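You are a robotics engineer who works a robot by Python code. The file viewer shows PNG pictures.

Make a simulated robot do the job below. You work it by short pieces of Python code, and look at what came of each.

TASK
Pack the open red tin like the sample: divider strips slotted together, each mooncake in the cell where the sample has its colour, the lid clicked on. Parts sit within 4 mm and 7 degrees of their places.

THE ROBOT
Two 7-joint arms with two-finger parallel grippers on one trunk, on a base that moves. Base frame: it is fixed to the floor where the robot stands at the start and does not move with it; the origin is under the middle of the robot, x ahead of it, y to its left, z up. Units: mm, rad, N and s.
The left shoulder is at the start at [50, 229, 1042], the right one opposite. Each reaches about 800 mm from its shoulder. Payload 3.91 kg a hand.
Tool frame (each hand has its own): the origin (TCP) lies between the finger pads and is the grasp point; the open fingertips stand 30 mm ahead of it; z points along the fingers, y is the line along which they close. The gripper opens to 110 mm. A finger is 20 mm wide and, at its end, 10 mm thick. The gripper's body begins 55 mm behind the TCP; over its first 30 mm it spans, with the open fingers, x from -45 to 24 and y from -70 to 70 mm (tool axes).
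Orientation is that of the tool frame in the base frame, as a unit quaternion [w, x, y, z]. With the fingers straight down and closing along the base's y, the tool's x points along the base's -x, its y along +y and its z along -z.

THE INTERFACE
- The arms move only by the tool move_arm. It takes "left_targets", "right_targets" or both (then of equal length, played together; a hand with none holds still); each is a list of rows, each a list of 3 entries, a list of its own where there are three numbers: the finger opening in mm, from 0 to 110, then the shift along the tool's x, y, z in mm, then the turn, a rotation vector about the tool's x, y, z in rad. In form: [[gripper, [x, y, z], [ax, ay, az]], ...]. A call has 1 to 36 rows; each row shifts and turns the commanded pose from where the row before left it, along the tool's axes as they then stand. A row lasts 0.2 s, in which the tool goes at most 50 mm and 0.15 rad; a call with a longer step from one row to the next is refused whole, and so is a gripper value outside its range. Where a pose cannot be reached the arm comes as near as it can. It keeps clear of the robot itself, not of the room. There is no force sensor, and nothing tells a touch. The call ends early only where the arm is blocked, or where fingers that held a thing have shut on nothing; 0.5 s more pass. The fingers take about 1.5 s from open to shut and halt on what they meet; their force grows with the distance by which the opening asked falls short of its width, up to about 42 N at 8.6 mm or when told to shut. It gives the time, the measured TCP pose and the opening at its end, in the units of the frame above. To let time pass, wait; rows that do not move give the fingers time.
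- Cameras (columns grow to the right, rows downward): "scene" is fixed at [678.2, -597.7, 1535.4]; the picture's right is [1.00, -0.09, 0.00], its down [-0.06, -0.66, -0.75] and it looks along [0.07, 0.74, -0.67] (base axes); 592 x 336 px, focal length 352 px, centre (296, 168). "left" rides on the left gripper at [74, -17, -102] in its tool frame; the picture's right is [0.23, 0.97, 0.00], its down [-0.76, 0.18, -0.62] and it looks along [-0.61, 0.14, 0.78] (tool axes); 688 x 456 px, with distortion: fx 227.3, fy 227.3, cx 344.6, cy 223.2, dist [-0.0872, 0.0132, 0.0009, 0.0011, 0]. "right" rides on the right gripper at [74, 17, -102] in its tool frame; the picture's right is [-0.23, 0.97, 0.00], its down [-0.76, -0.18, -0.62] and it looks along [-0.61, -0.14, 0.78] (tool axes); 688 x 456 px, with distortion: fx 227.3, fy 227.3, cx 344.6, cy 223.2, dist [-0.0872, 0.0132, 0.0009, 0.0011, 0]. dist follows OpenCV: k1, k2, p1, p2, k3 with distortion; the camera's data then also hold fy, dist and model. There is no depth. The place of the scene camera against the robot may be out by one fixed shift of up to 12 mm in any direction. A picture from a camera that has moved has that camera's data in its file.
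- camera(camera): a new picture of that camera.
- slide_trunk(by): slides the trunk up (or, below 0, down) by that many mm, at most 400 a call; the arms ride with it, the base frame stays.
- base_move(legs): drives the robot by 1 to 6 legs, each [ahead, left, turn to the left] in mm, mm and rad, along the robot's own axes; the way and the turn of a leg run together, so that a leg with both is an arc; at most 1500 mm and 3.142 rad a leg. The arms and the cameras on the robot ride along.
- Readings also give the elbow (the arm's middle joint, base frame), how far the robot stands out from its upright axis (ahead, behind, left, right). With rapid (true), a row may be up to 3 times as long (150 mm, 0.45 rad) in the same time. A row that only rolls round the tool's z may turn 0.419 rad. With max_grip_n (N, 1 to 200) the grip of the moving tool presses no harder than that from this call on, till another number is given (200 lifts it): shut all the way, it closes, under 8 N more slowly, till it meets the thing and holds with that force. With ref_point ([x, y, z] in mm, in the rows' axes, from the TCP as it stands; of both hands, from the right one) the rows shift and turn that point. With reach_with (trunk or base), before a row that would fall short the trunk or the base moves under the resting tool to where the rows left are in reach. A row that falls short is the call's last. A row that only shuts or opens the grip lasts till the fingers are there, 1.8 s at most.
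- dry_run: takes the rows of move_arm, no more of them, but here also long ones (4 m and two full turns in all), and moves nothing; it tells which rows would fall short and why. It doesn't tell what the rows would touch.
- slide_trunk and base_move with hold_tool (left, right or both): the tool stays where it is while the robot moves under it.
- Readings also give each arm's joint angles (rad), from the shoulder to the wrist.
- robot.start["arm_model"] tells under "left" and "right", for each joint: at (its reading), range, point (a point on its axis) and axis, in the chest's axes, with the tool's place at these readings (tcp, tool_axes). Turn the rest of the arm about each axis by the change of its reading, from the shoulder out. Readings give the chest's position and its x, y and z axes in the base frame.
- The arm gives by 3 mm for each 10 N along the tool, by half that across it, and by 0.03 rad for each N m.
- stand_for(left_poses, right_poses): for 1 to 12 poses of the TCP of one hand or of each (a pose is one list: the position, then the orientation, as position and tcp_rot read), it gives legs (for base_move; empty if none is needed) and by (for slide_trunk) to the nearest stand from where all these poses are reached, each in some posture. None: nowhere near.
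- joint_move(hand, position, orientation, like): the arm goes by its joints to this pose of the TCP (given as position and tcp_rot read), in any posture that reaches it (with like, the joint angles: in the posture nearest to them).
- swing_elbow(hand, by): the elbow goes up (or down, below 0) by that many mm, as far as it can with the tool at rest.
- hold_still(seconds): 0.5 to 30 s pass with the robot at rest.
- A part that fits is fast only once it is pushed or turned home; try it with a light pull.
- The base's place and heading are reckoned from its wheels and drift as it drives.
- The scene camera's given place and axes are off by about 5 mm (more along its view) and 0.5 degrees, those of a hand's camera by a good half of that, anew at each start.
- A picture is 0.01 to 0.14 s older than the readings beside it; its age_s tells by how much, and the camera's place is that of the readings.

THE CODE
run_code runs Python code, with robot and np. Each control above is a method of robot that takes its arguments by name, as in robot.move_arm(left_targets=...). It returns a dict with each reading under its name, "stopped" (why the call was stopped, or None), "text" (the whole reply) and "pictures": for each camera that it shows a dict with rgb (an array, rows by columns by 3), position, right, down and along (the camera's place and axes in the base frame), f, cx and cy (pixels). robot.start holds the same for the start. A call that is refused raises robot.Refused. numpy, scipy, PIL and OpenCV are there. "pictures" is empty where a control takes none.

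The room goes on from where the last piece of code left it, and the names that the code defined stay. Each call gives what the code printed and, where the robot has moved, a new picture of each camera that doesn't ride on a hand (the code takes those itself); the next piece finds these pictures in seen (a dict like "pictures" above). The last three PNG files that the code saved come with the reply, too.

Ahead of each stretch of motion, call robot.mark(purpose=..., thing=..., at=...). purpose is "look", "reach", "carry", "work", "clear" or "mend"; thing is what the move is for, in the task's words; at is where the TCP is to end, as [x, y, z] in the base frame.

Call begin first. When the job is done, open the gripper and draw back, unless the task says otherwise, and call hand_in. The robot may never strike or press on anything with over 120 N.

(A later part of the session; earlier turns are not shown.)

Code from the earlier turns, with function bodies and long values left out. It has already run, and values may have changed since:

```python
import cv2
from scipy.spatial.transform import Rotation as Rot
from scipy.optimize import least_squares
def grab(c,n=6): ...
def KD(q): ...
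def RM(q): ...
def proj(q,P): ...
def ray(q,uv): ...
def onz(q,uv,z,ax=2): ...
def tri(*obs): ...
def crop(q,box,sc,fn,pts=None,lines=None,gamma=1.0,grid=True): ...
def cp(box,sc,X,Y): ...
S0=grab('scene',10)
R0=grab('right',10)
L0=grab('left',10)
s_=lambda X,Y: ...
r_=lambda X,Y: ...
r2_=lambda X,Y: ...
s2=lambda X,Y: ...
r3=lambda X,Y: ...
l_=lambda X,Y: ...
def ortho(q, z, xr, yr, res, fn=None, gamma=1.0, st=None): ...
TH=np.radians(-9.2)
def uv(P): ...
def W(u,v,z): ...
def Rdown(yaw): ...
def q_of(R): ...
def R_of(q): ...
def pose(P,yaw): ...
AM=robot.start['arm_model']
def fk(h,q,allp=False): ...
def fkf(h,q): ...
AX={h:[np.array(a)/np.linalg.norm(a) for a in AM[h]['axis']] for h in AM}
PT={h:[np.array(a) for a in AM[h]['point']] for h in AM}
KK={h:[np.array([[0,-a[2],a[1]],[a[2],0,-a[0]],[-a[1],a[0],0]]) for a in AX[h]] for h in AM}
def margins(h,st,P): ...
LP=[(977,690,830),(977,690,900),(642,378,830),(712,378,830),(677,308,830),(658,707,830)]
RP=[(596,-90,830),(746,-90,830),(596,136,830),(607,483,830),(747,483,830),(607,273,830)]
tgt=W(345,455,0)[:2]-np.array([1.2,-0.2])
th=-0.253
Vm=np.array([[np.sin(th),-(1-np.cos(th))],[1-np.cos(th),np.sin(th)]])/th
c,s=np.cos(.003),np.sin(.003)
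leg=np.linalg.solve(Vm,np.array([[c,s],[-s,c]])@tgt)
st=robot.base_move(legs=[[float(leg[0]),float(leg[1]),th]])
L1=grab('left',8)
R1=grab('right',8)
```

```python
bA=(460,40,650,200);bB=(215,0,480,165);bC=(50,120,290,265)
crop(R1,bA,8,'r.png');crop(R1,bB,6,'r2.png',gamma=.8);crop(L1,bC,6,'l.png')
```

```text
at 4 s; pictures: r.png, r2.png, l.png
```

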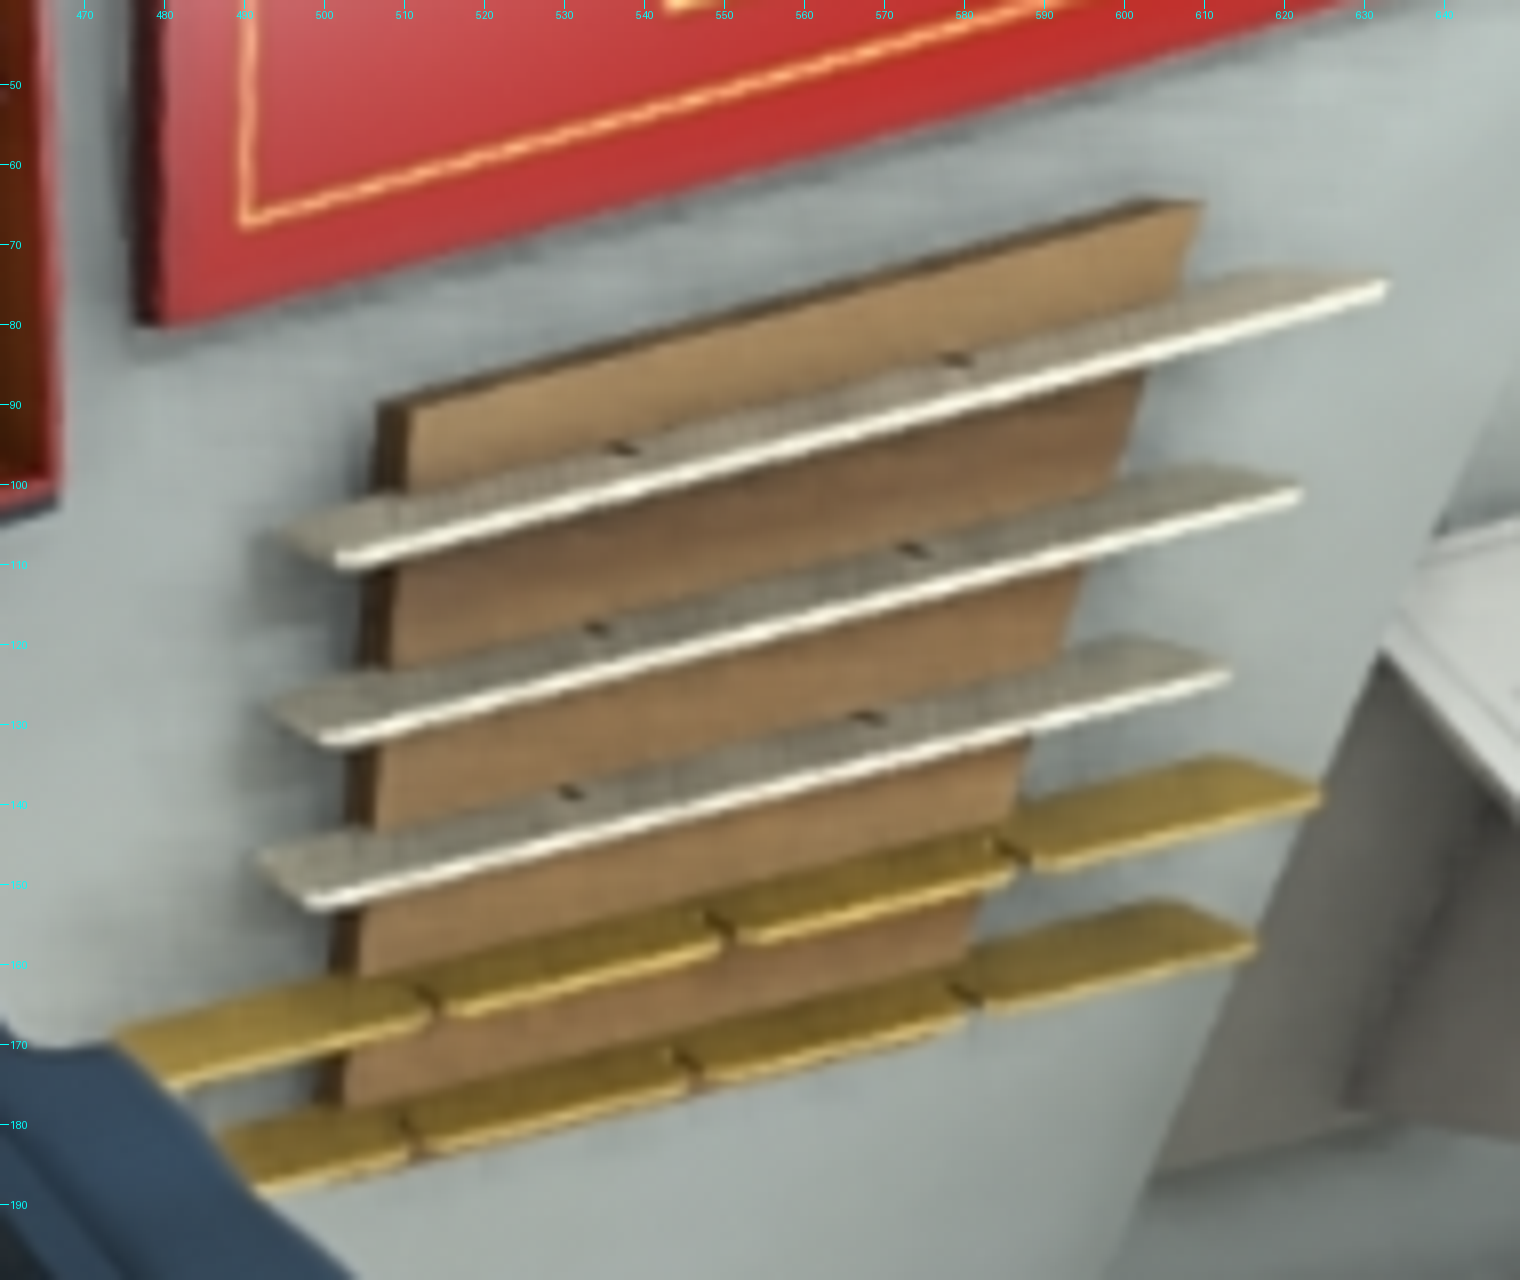

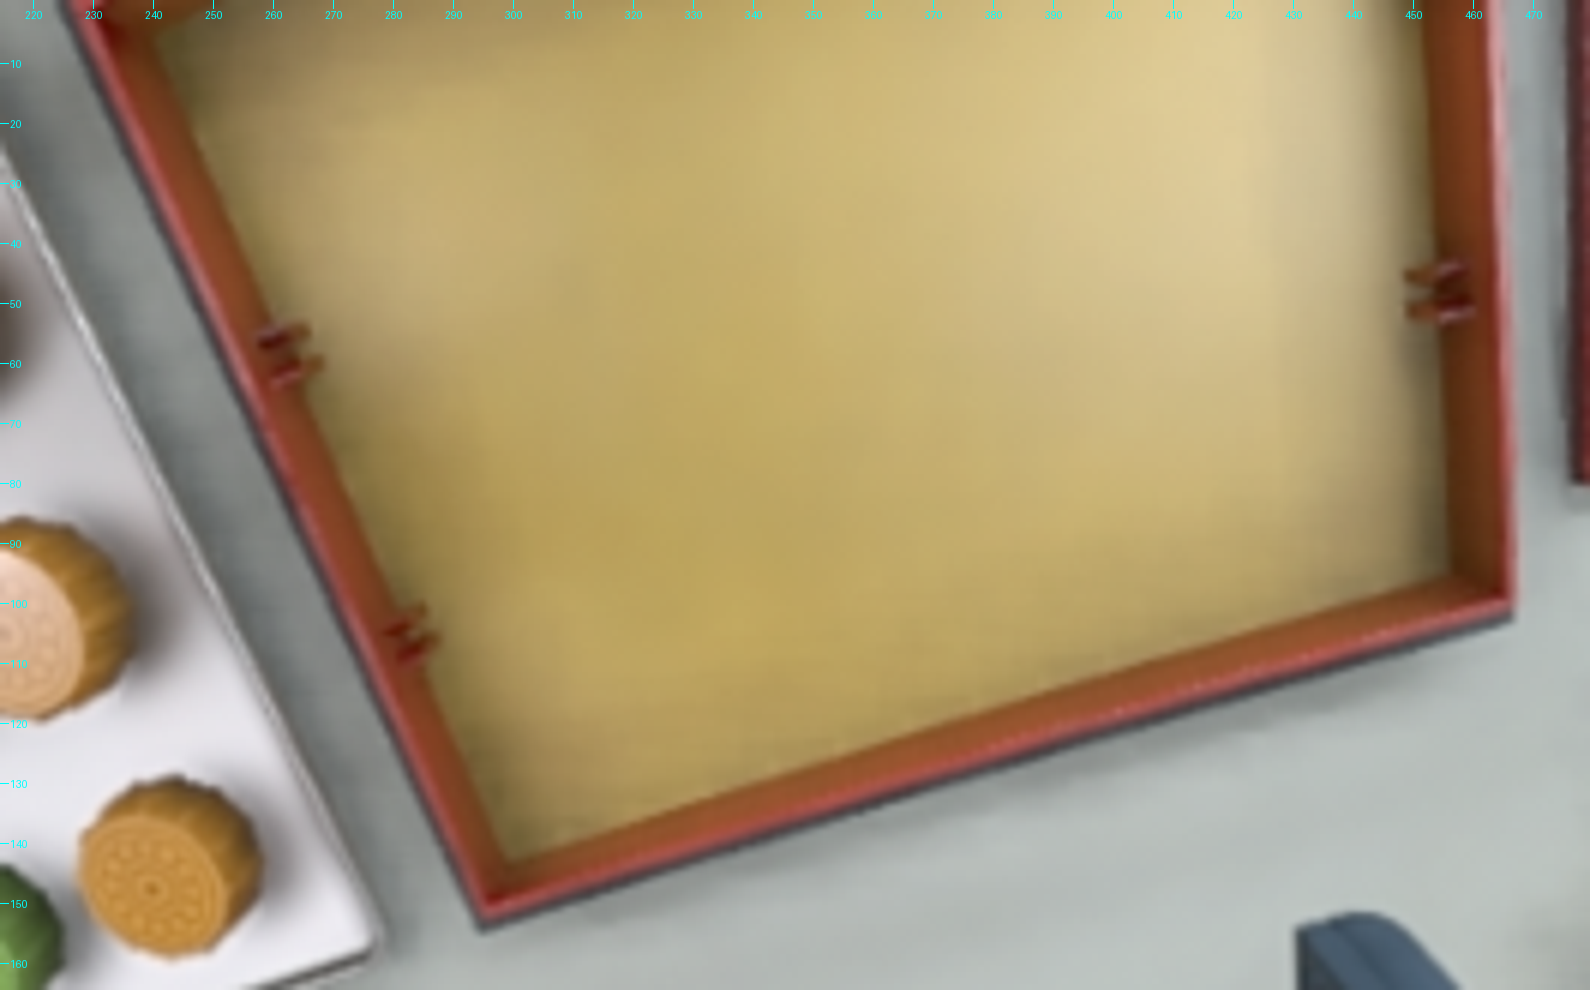

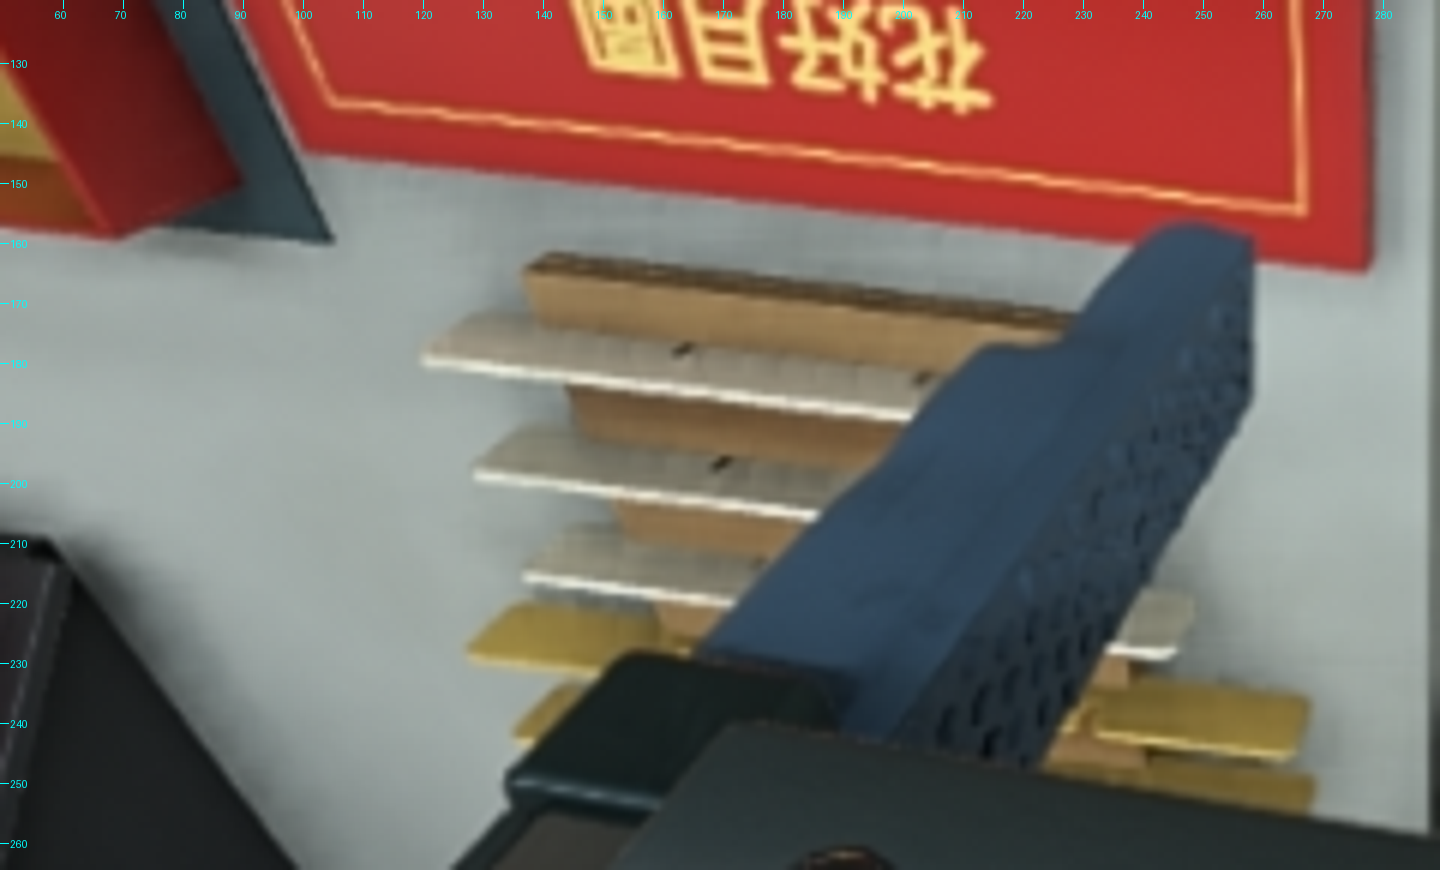

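```python
S0['id']='S0';R0['id']='R0';L0['id']='L0';R1['id']='R1';L1['id']='L1'
A_=lambda X,Y:(R1,cp(bA,8,X,Y));B_=lambda X,Y:(R1,cp(bB,6,X,Y));C_=lambda X,Y:(L1,cp(bC,6,X,Y))
OBS={
'w1R':[A_(336,561),C_(423,358),r2_(352,385)],'w2R':[A_(319,739),C_(475,473),r2_(240,513)],'w3R':[A_(305,904),C_(523,575)],
'w1L':[A_(1388,286),s_(877,117),r2_(1290,318)],'w2L':[A_(1304,491),s_(961,119),r2_(1145,452)],'w3L':[A_(1231,673),C_(1174,655),s_(1047,121)],
'g1R':[A_(165,1087),C_(467,655)],'g1L':[A_(1322,797),C_(1295,755),s_(1129,88),r2_(1050,662)],'g2L':[A_(1256,947),s_(1216,90),r2_(932,765)],
'rackNR':[A_(411,408),C_(523,268),s_(823,384),r2_(445,228)],'rackNRb':[A_(378,402),C_(546,252),s_(822,409),r2_(400,195)],
'rackNL':[A_(1205,203),s_(829,181),r2_(1150,182)],
'lidlineFR':[A_(246,223),C_(334,102),s_(714,429),r2_(410,78)],'lidFR':[A_(160,329),C_(303,150)],
'lidlineFL':[C_(1302,211),s_(731,104),r_(1362,541)],'lidFL':[C_(1371,272),s_(768,90),r_(1365,562)],
'tinFL':[B_(1514,607),C_(113,240),s_(791,445),r_(745,672)],'matFL':[B_(1515,620),C_(335,244),s_(834,506)],
'tinFR':[B_(483,924),s_(780,972)],'matFR':[B_(479,934),s_(828,1108)],
}
for k,o in OBS.items():
    oo=[a for a in o if a[0]['id'] in('R1','L1')]
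    if len(oo)==2: P,e=tri(*oo); print(k,uv(P),e)
    P,e=tri(*o); print('    all',k,uv(P),e)
```

```text
w1R [819.86 572.25 832.1 ] [2.9, 2.9]
    all w1R [818.52 572.64 827.87] [0.8, 6.5, 6.5]
w2R [857.84 571.79 831.95] [3.6, 3.6]
    all w2R [857.06 571.85 827.35] [1.4, 7.1, 6.4]
w3R [896.07 571.59 832.02] [3.6, 3.6]
    all w3R [896.07 571.59 832.02] [3.6, 3.6]
    all w1L [823.2  796.13 814.98] [1.0, 1.5, 2.1]
    all w2L [860.83 791.39 817.99] [0.8, 1.4, 1.0]
w3L [897.35 780.05 830.88] [3.6, 3.6]
    all w3L [898.22 779.39 827.72] [3.3, 5.1, 3.6]
g1R [932.01 539.52 835.44] [3.0, 3.0]
    all g1R [932.01 539.52 835.44] [3.0, 3.0]
g1L [935.59 815.29 830.43] [3.7, 3.7]
    all g1L [935.17 816.5  825.33] [1.2, 7.7, 4.0, 6.5]
    all g2L [977.63 827.87 816.68] [1.9, 1.4, 1.9]
rackNR [799.09 596.53 813.11] [2.4, 2.4]
    all rackNR [798.68 596.52 806.47] [2.7, 6.7, 3.0, 7.0]
rackNRb [799.21 595.74 802.53] [2.2, 2.2]
    all rackNRb [799.01 595.47 795.63] [3.1, 6.5, 3.5, 6.5]
    all rackNL [803.28 773.2  793.74] [0.9, 0.7, 0.8]
lidlineFR [755.27 560.51 814.23] [1.9, 1.9]
    all lidlineFR [754.76 560.36 807.56] [2.8, 6.2, 3.5, 7.0]
lidFR [770.22 544.14 813.83] [1.9, 1.9]
    all lidFR [770.22 544.14 813.83] [1.9, 1.9]
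    all lidlineFL [755.6  822.55 804.48] [5.7, 2.3, 6.9]
    all lidFL [771.85 840.4  802.44] [5.7, 2.7, 7.2]
tinFL [786.35 510.26 844.94] [2.1, 2.1]
    all tinFL [785.25 510.21 837.11] [2.8, 8.1, 3.3, 9.2]
matFL [803.22 528.58 803.2 ] [2.8, 2.8]
    all matFL [804.97 526.47 798.5 ] [4.5, 3.7, 3.7]
    all tinFR [787.59 224.89 835.14] [0.3, 0.3]
    all matFR [804.25 207.96 791.93] [0.6, 0.6]
at 4 s; pictures: none, as the robot has not moved
```

```python
def toolcam(q):
    h=q['name'];s=q['st'];Rt=R_of(s[h+'_tcp_rot']).as_matrix();P=np.array(s[h+'_position'])
    return (q['position']-P)@Rt, RM(q)@Rt
for q in (L0,L1,R0,R1):
    p,M=toolcam(q);print(q['id'],p);print(np.array2string(M,precision=4))
def intool(q):
    p,M=toolcam(q);t=dict(q);t['position']=p;t['right'],t['down'],t['along']=M;return t
def fl(w): 
    L=[]
    for s in(1,-1):
        y=s*w/2
        L+=[([10,y,30],[10,y,-40]),([-10,y,30],[-10,y,-40]),([10,y,30],[-10,y,30]),([10,y,30],[10,y+10*s,30])]
    return L
bF=(160,140,520,300)
crop(intool(L1),bF,4,'l.png',lines=fl(110),gamma=.6);crop(intool(R1),(180,135,540,295),4,'r.png',lines=fl(110),gamma=.6)
for i in range(4):
    q=robot.camera(camera='left')['pictures']['left'];print(q['position'],np.array2string(q['along'],precision=4))
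```

```text
L0 [  74.11  -18.9  -103.55]
[[ 0.2282  0.9736  0.0004]
 [-0.7603  0.1784 -0.6246]
 [-0.6082  0.1423  0.7809]]
L1 [  73.24  -16.63 -103.1 ]
[[ 0.228   0.9737 -0.0005]
 [-0.7617  0.178  -0.623 ]
 [-0.6065  0.1424  0.7822]]
R0 [  74.73   17.25 -102.95]
[[-0.2258  0.9742 -0.0009]
 [-0.7629 -0.1774 -0.6217]
 [-0.6058 -0.1397  0.7833]]
R1 [  72.3    17.55 -102.25]
[[-0.2292  0.9734  0.0009]
 [-0.7614 -0.1787 -0.6231]
 [-0.6064 -0.1435  0.7821]]
[ 747.   814.  1152.9] [ 0.623  -0.0037 -0.7822]
[ 747.   814.  1152.9] [ 0.623  -0.0037 -0.7822]
[ 747.   814.  1152.9] [ 0.623  -0.0037 -0.7822]
[ 747.   814.  1152.9] [ 0.623  -0.0037 -0.7822]
at 4 s; pictures: l.png, r.png
```

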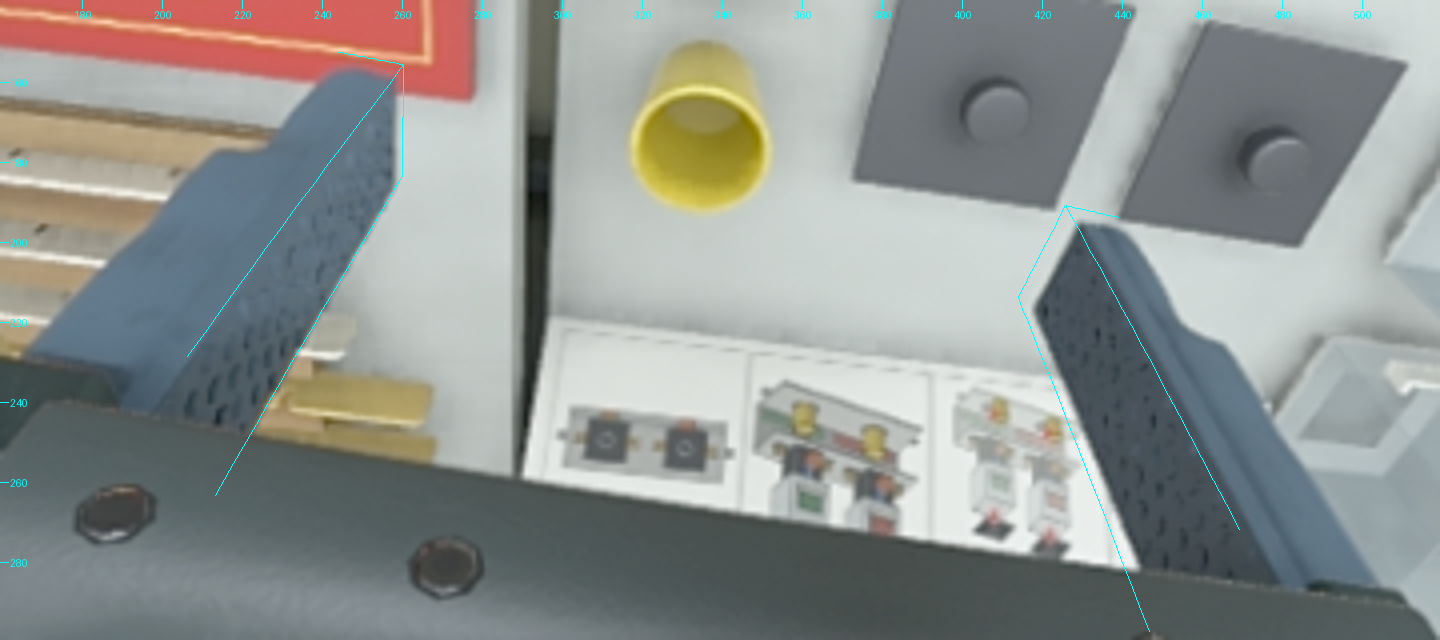

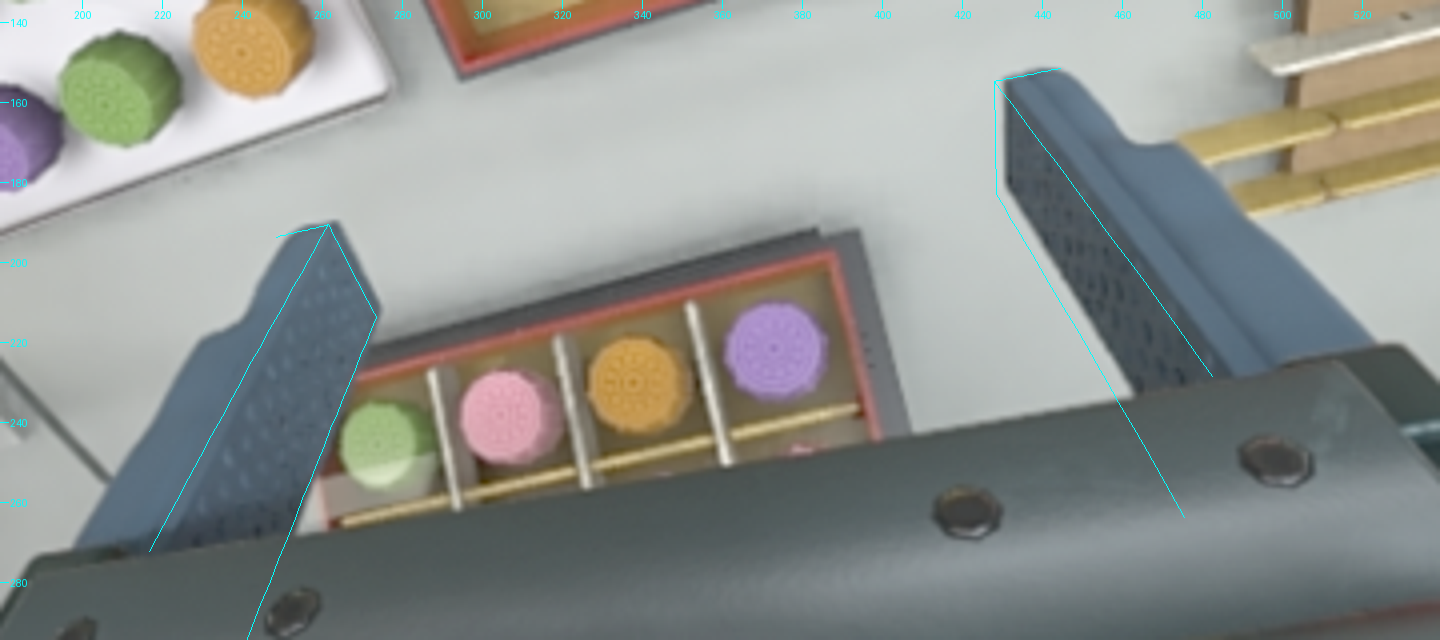

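```python
CMD={}
for h in('left','right'):
    CMD[h]=[np.array(st[h+'_position'],float),Rdown(-0.2368),110.]
def plan(h,wps,v=42,w=0.135,blend=40,acc=3,dec=3,n=None):
    """wps: list of (P,R,grip) (None keeps). Rounded corners, eased speed."""
    P0,R0_,g0=CMD[h]; K=[np.r_[P0,0,0,0,g0]]; Rp=R0_
    for P,R,g in wps:
        k=K[-1].copy()
        if P is not None:k[:3]=P
        if R is not None:k[3:6]=(R*R0_.inv()).as_rotvec()
        if g is not None:k[6]=g
        K.append(k)
    pts=[K[0]]
    for i in range(1,len(K)-1):
        a,b,c=K[i-1],K[i],K[i+1]; la=np.linalg.norm(b[:3]-a[:3])+1e-9;lc=np.linalg.norm(c[:3]-b[:3])+1e-9
        bl=blend[i-1] if isinstance(blend,(list,tuple)) else blend
        p=b+(a-b)*min(.5 if i>1 else .9,bl/la);q=b+(c-b)*min(.5 if i<len(K)-2 else .9,bl/lc)
        for t in np.linspace(0,1,15): pts.append((1-t)**2*p+2*t*(1-t)*b+t*t*q)
    pts.append(K[-1]);pts=np.array(pts);d=np.diff(pts,axis=0)
    c=np.maximum(np.linalg.norm(d[:,:3],axis=1)/v,np.linalg.norm(d[:,3:6],axis=1)/w)+1e-9;s=np.r_[0,np.cumsum(c)]
    prof=lambda N:np.minimum(1,np.minimum((np.arange(N)+1)/acc,(N-np.arange(N))/dec))
    N=1
    while prof(N).sum()<s[-1]:N+=1
    if n:N=max(N,n)
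    ss=np.cumsum(prof(N));ss*=s[-1]/ss[-1]
    X=np.stack([np.interp(ss,s,pts[:,j]) for j in range(7)],1)
    rows=[];Pp=P0
    for x in X:
        R=Rot.from_rotvec(x[3:6])*R0_
        rows.append([float(np.clip(x[6],0,110)),[float(a) for a in Rp.inv().apply(x[:3]-Pp)],[float(a) for a in (Rp.inv()*R).as_rotvec()]])
        Pp,Rp=x[:3],R
    return rows,[Pp.copy(),Rp,float(X[-1,6])]
LOG=[]
def report(h):
    e=np.array(st[h+'_position'])-CMD[h][0]; r=(R_of(st[h+'_tcp_rot'])*CMD[h][1].inv()).as_rotvec()
    print(h,'t',st['time'],'cmd',uv(CMD[h][0]),'read-cmd',uv(e),'mrad',uv(r)*1000,'w',st[h+'_width'],'stopped',st['stopped'],'| q',st[h+'_joint angles'],'elbow',uv(st[h+'_elbow']),'chest',st['chest position'])
def go(left=None,right=None,dry=False,extra={},**kw):
    global st
    T={h:w for h,w in(('left',left),('right',right)) if w}
    N=max(len(plan(h,w,**kw)[0]) for h,w in T.items()); kw=dict(kw,n=N)
    PL={h:plan(h,w,**kw) for h,w in T.items()}
    args={h+'_targets':PL[h][0] for h in PL}
    if dry: print(N,'rows',robot.dry_run(**args)['text']);return
    st=robot.move_arm(**args,**extra)
    for h in PL: CMD[h]=PL[h][1];report(h)
    LOG.append(({h:list(CMD[h]) for h in CMD},{k:v for k,v in st.items() if k!='pictures'}))
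    if st['stopped']: print(st['text']); raise RuntimeError('stopped: %s'%st['stopped'])
VIEWS={q['id']:q for q in(S0,L0,R0,L1,R1)}
def snap(h,id,n=6):
    q=grab(h,n);q['st']={k:v for k,v in st.items() if k!='pictures'};q['id']=id
    if h!='scene':q['cmd']=list(CMD[h])
    VIEWS[id]=q;return q
L1['cmd']=list(CMD['left']);R1['cmd']=list(CMD['right'])
def mark(p,t,P): robot.mark(purpose=p,thing=t,at=[float(a) for a in P])
RG=Rdown(TH-np.pi/2)
go(left=[(W(930,738,975),RG,70),(W(937,682,840),None,26),(W(977,682,900),None,26),(W(977,682,835),None,26)],dry=True)
go(left=[(W(930,738,975),RG,70)],right=[(W(560,40,1000),Rdown(TH),70)],dry=True)
```

```text
18 rows left hand would fall short: row 15, 16, 17, 18 (row 15: joint 1, 2 at its end (1 is at the shoulder); short by 19.0 mm and 0.0 rad; another posture of the arm reaches the last pose; with reach_with the robot looks for a place from which the rows are in reach)
14 rows right hand would fall short: row 12, 13, 14 (row 12: joint 1, 6 at its end (1 is at the shoulder); short by 28.0 mm and 0.0 rad; another posture of the arm reaches the last pose; with reach_with the robot looks for a place from which the rows are in reach)
at 4 s; pictures: scene
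```

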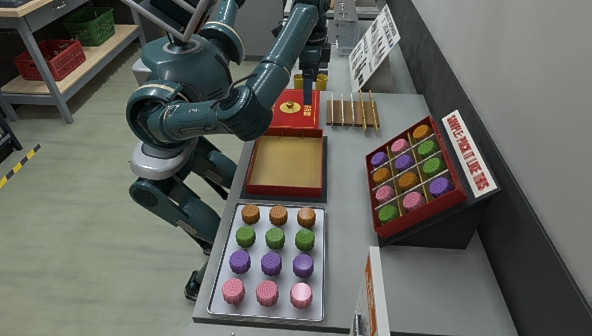

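```python
CH_R=np.array(st['chest axes']).T; CH_P=np.array(st['chest position'])
def ik(h,P,R,q0,dz=0,sw=None,wq=0.02):
    Pc=CH_R.T@(P-CH_P-[0,0,dz]);Rc=CH_R.T@R.as_matrix();rg=np.array(AM[h]['range'])
    def f(q):
        p,Rm,el=fkf(h,q)
        r=np.r_[(p-Pc)/10,Rot.from_matrix(Rm@Rc.T).as_rotvec()*30,wq*(q-q0)]
        if sw is not None: r=np.r_[r,(el[2]+CH_P[2]+dz-sw)/300]
        return r
    s=least_squares(f,np.clip(q0,rg[:,0]+1e-3,rg[:,1]-1e-3),bounds=(rg[:,0],rg[:,1]),max_nfev=60)
    p,Rm,el=fkf(h,s.x)
    return s.x,round(float(np.linalg.norm(p-Pc)),1),uv(CH_R@el+CH_P+[0,0,dz]).round(),round(float(np.min(np.minimum(s.x-rg[:,0],rg[:,1]-s.x))),2)
qL=np.array([1.0,0.5,1.0,1.2,1.0,-1.5,0]);qR=np.array([1.0,0.6,-1.0,1.5,-1.0,1.5,-.5])
for dz in(0,130):
  print('dz',dz)
  for P,R in[(W(930,738,975),RG),(W(977,682,835),RG),(W(712,370,835),RG),(W(642,370,835),RG),(W(677,300,835),Rdown(TH)),(W(658,692,835),Rdown(TH))]:
    print('L',uv(P),*ik('left',P,R,qL,dz,sw=P[2]+190-40))
  for P,R in[(W(560,40,1000),Rdown(TH)),(W(596,-90,835),Rdown(TH)),(W(596,136,835),Rdown(TH+.78)),(W(607,263,835),Rdown(TH+.78)),(W(607,473,835),Rdown(TH+.78)),(W(747,473,835),Rdown(TH+.78))]:
    print('R',uv(P),*ik('right',P,R,qR,dz,sw=P[2]+190-60))
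```

```text
dz 0
L [930. 738. 975.] [ 1.93  0.74 -1.79  1.18  1.81 -1.69 -1.07] 0.0 [ 660.  865. 1124.] 0.31
L [977. 682. 835.] [ 1.33  0.49 -1.1   0.96  1.19 -1.73 -1.11] 0.0 [703. 798. 984.] 0.28
L [712. 370. 835.] [ 1.37  0.07 -1.43  1.69  1.39 -1.72  0.1 ] 0.0 [722. 668. 985.] 0.29
L [642. 370. 835.] [ 1.38  0.04 -1.47  1.89  1.41 -1.72  0.34] 0.0 [722. 657. 985.] 0.29
L [677. 300. 835.] [ 1.37 -0.16 -1.44  1.53  1.37 -1.72  1.74] 0.0 [709. 596. 985.] 0.24
L [658. 692. 835.] [ 0.97  1.23 -1.    2.46  1.45 -1.71  1.24] 0.0 [543. 967. 984.] 0.05
R [ 560.   40. 1000.] [ 0.9   2.   -0.5   2.25 -1.08  1.74 -2.78] 0.0 [ 279.  -48. 1130.] 0.22
R [596. -90. 835.] [ 1.19  1.83 -1.33  1.98 -1.58  1.42 -3.  ] 17.5 [ 305.  -68. 1069.] 0.0
R [596. 136. 835.] [ 2.46  1.48 -2.57  2.5  -1.63  1.46 -3.  ] 5.6 [ 396.  -78. 1061.] 0.0
R [607. 263. 835.] [ 1.12  0.96 -1.18  2.51 -1.71  1.78 -2.51] 0.0 [541. -24. 965.] 0.0
R [607. 473. 835.] [ 1.31  0.13 -1.44  2.13 -1.74  1.78 -2.03] 0.0 [681. 188. 965.] 0.22
R [747. 473. 835.] [ 1.3   0.14 -1.34  1.68 -1.82  1.79 -2.51] 0.0 [681. 186. 965.] 0.22
dz 130
L [930. 738. 975.] [ 1.33  0.77 -1.19  1.27  1.34 -1.72 -1.04] 0.0 [ 664.  872. 1124.] 0.29
L [977. 682. 835.] [ 0.92  0.06  0.02  0.79  0.02 -1.72 -1.55] 0.0 [ 677.  687. 1001.] 0.29
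L [712. 370. 835.] [ 0.91  0.04 -1.32  1.58  0.9  -1.75 -0.11] 0.0 [664. 664. 985.] 0.26
L [642. 370. 835.] [ 0.92  0.06 -1.46  1.77  0.93 -1.74  0.13] 0.0 [665. 667. 985.] 0.26
L [677. 300. 835.] [ 0.88 -0.18 -1.35  1.42  0.84 -1.75  1.52] 0.0 [648. 596. 985.] 0.22
L [658. 692. 835.] [ 0.12  0.94 -0.53  2.32  0.87 -1.75  0.97] 0.0 [477. 929. 985.] 0.2
R [ 560.   40. 1000.] [ 2.    1.92 -1.84  2.39 -1.57  1.77 -2.73] 0.0 [ 282.  -59. 1131.] 0.12
R [596. -90. 835.] [ 0.14  1.76 -0.83  1.84 -1.6   0.87 -3.  ] 8.4 [ 367.  -75. 1218.] 0.0
R [596. 136. 835.] [ 0.9   1.42 -1.49  2.34 -2.06  1.23 -3.  ] 0.5 [ 412.  -75. 1133.] 0.0
R [607. 263. 835.] [ 0.34  0.81 -0.87  2.36 -2.34  1.82 -2.85] 0.0 [454.  11. 966.] 0.15
R [607. 473. 835.] [ 0.83  0.18 -1.47  2.01 -2.27  1.81 -2.29] 0.0 [609. 178. 965.] 0.19
R [747. 473. 835.] [ 0.82  0.07 -1.16  1.57 -2.35  1.82 -2.77] 0.0 [614. 210. 966.] 0.19
at 4 s; pictures: none, as the robot has not moved
```

```python
mark('reach','gold divider strip',W(937,682,835))
st=robot.slide_trunk(by=130,hold_tool='both');print(st['text'])
report('left');report('right')
CH_R=np.array(st['chest axes']).T; CH_P=np.array(st['chest position'])
RC=Rdown(TH-np.pi/4)
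go(left=[(W(930,738,975),RG,70),(W(937,682,840),None,26),(W(937,682,920),None,26),(W(712,370,920),None,26),(W(712,370,835),None,26)],dry=True)
go(left=[(W(930,738,975),RG,70)],right=[(W(560,60,1000),RC,70)],dry=True)
```

```text
time: 7.0
left_position: [822.5, 814.2, 1049.7]
left_tcp_rot: [0.0, 0.118, 0.993, 0.0]
left_width: 110.2
left_joint angles: [0.756, 1.929, -0.733, 1.984, 1.829, -1.517, 0.164]
left_elbow: [541.5, 911.4, 1250.3]
right_position: [787.2, 205.6, 1112.2]
right_tcp_rot: [0.0, 0.119, 0.993, 0.001]
right_width: 110.0
right_joint angles: [1.792, 0.581, -1.407, 1.859, -1.307, 1.785, -1.817]
right_elbow: [632.8, -44.3, 1234.2]
trunk travel left (down, up): [-392.0, 111.0]
robot x, y, heading: [417.9, 402.6, -0.239]
stands out: [448.0, 295.0, 584.0, 444.0]
chest position: [419.9, 402.3, 1170.7]
chest axes: [[0.9721, -0.2345, 0.0], [0.2345, 0.9721, 0.0], [0.0, 0.0, 1.0]]
left t 7.0 cmd [ 681.54  933.98 1049.8 ] read-cmd [ 0.2   1.25 -0.1 ] mrad [0.   0.   0.25] w 110.2 stopped None | q [0.756, 1.929, -0.733, 1.984, 1.829, -1.517, 0.164] elbow [ 388.82  986.25 1250.3 ] chest [419.9, 402.3, 1170.7]
right t 7.0 cmd [ 743.95  328.47 1112.6 ] read-cmd [ 0.25  0.34 -0.4 ] mrad [ 2.    0.08 -1.74] w 110.0 stopped None | q [1.792, 0.581, -1.407, 1.859, -1.307, 1.785, -1.817] elbow [ 631.74   57.44 1234.2 ] chest [419.9, 402.3, 1170.7]
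28 rows left hand would fall short: row 24, 25, 26 (row 24: the arm would meet the other arm; short by 27.0 mm and 0.0 rad; another posture of the arm reaches the last pose; with reach_with the robot looks for a place from which the rows are in reach)
14 rows every row is in reach
at 7 s; pictures: scene
```

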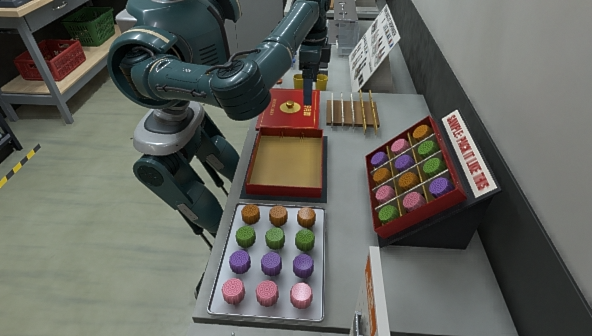

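```python
L1b=snap('left','L1b');R1b=snap('right','R1b')
go(left=[(W(930,738,975),RG,70),(W(977,682,835),None,26),(W(977,682,900),None,26),(W(712,370,900),None,26),(W(642,370,835),None,26)],right=[(W(560,60,1000),RC,70)],dry=True)
qa=np.array(st['left_joint angles']);qb=ik('left',W(930,738,975),RG,qL,0,sw=1130)[0];print(qb)
for t in np.linspace(0,1,7):
    p,Rm,el=fkf('left',qa+(qb-qa)*t);print(uv(CH_R@p+CH_P),(CH_R@Rm)[:,2])
def shift(a,b,box):
    x0,y0,x1,y1=box
    g=lambda q:cv2.cvtColor(q['rgb'],cv2.COLOR_RGB2GRAY)[y0:y1,x0:x1].astype(np.float32)
    return cv2.findTransformECC(g(a),g(b),np.eye(2,3,dtype=np.float32),cv2.MOTION_TRANSLATION)[1][:,2]
print(shift(L1,L1b,(120,20,240,145)),shift(L1,L1b,(480,40,660,150)),shift(R1,R1b,(80,20,270,190)),shift(R1,R1b,(490,10,640,190)))
```

```text
29 rows every row is in reach
[ 1.37  0.77 -1.24  1.27  1.37 -1.7  -1.03]
[ 680.98  935.14 1050.02] [ 0. -0. -1.]
[ 721.41  929.35 1021.9 ] [ 0.01 -0.07 -1.  ]
[765.14 910.72 996.08] [-0.   -0.12 -0.99]
[810.2  879.91 976.23] [-0.02 -0.14 -0.99]
[854.18 838.94 965.13] [-0.03 -0.13 -0.99]
[894.73 790.64 964.47] [-0.03 -0.08 -1.  ]
[929.98 737.99 975.  ] [-0.  0. -1.]
[-0.48 -0.01] [ 0.28 -0.15] [-0.33  0.16] [ 0.06 -0.06]
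at 7 s; pictures: scene
```

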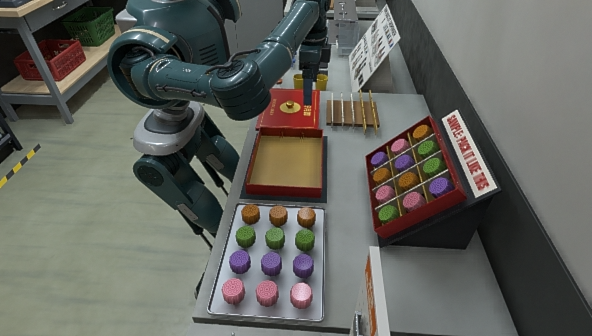

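```python
mark('reach','gold divider strip',W(937,682,835))
go(left=[(W(930,738,975),RG,70)],right=[(W(560,60,1000),RC,70)])
L2=snap('left','L2');R2=snap('right','R2')
crop(L2,(0,0,688,456),2,'l.png');crop(R2,(0,0,688,456),2,'r.png')
```

```text
left t 10.3 cmd [930. 738. 975.] read-cmd [-1.28 -0.43  0.8 ] mrad [2.59 3.05 0.52] w 70.2 stopped None | q [1.248, 0.735, -1.031, 1.276, 1.241, -1.799, -1.058] elbow [ 660.14  867.2  1105.  ] chest [420.8, 402.4, 1172.8]
right t 10.3 cmd [ 560.   60. 1000.] read-cmd [-0.68  3.64 -1.5 ] mrad [ 0.61  1.9  -5.48] w 70.7 stopped None | q [1.562, 1.871, -1.492, 2.447, -1.513, 1.616, -1.852] elbow [ 285.17  -65.04 1176.4 ] chest [420.8, 402.4, 1172.8]
at 10 s; pictures: scene, l.png, r.png
```

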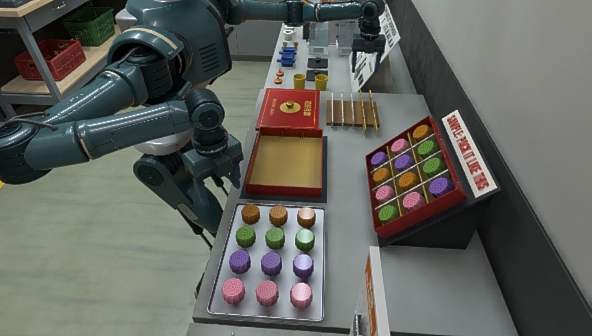

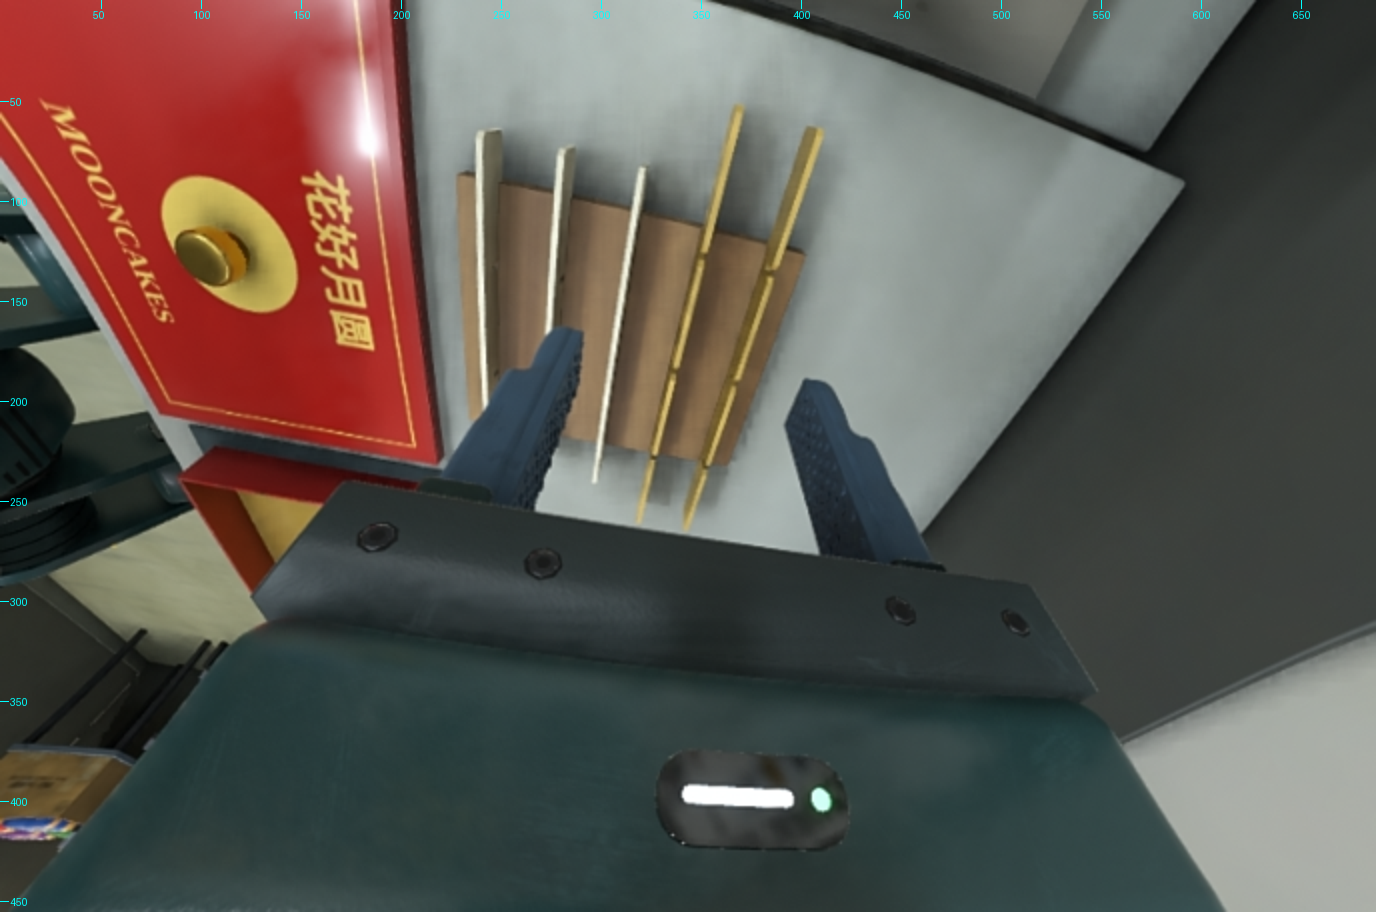

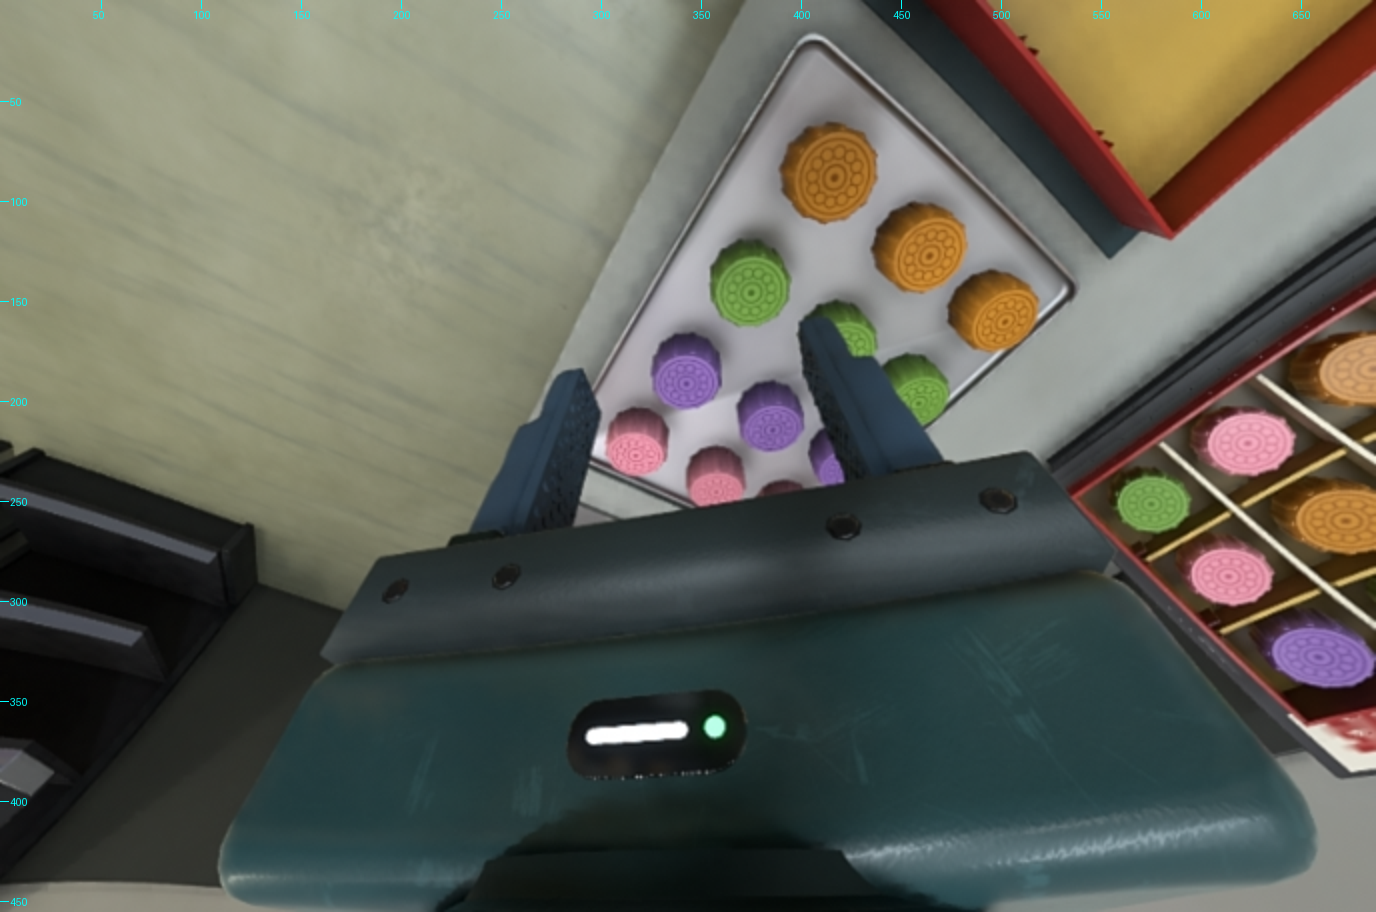

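```python
bD=(190,40,440,275);bE=(60,70,230,300);bG=(275,0,620,260)
crop(L2,bD,6,'l.png',gamma=.8);crop(L2,bE,6,'l2.png',gamma=.8);crop(R2,bG,5,'r.png',gamma=.8)
```

```text
at 10 s; pictures: l.png, l2.png, r.png
```

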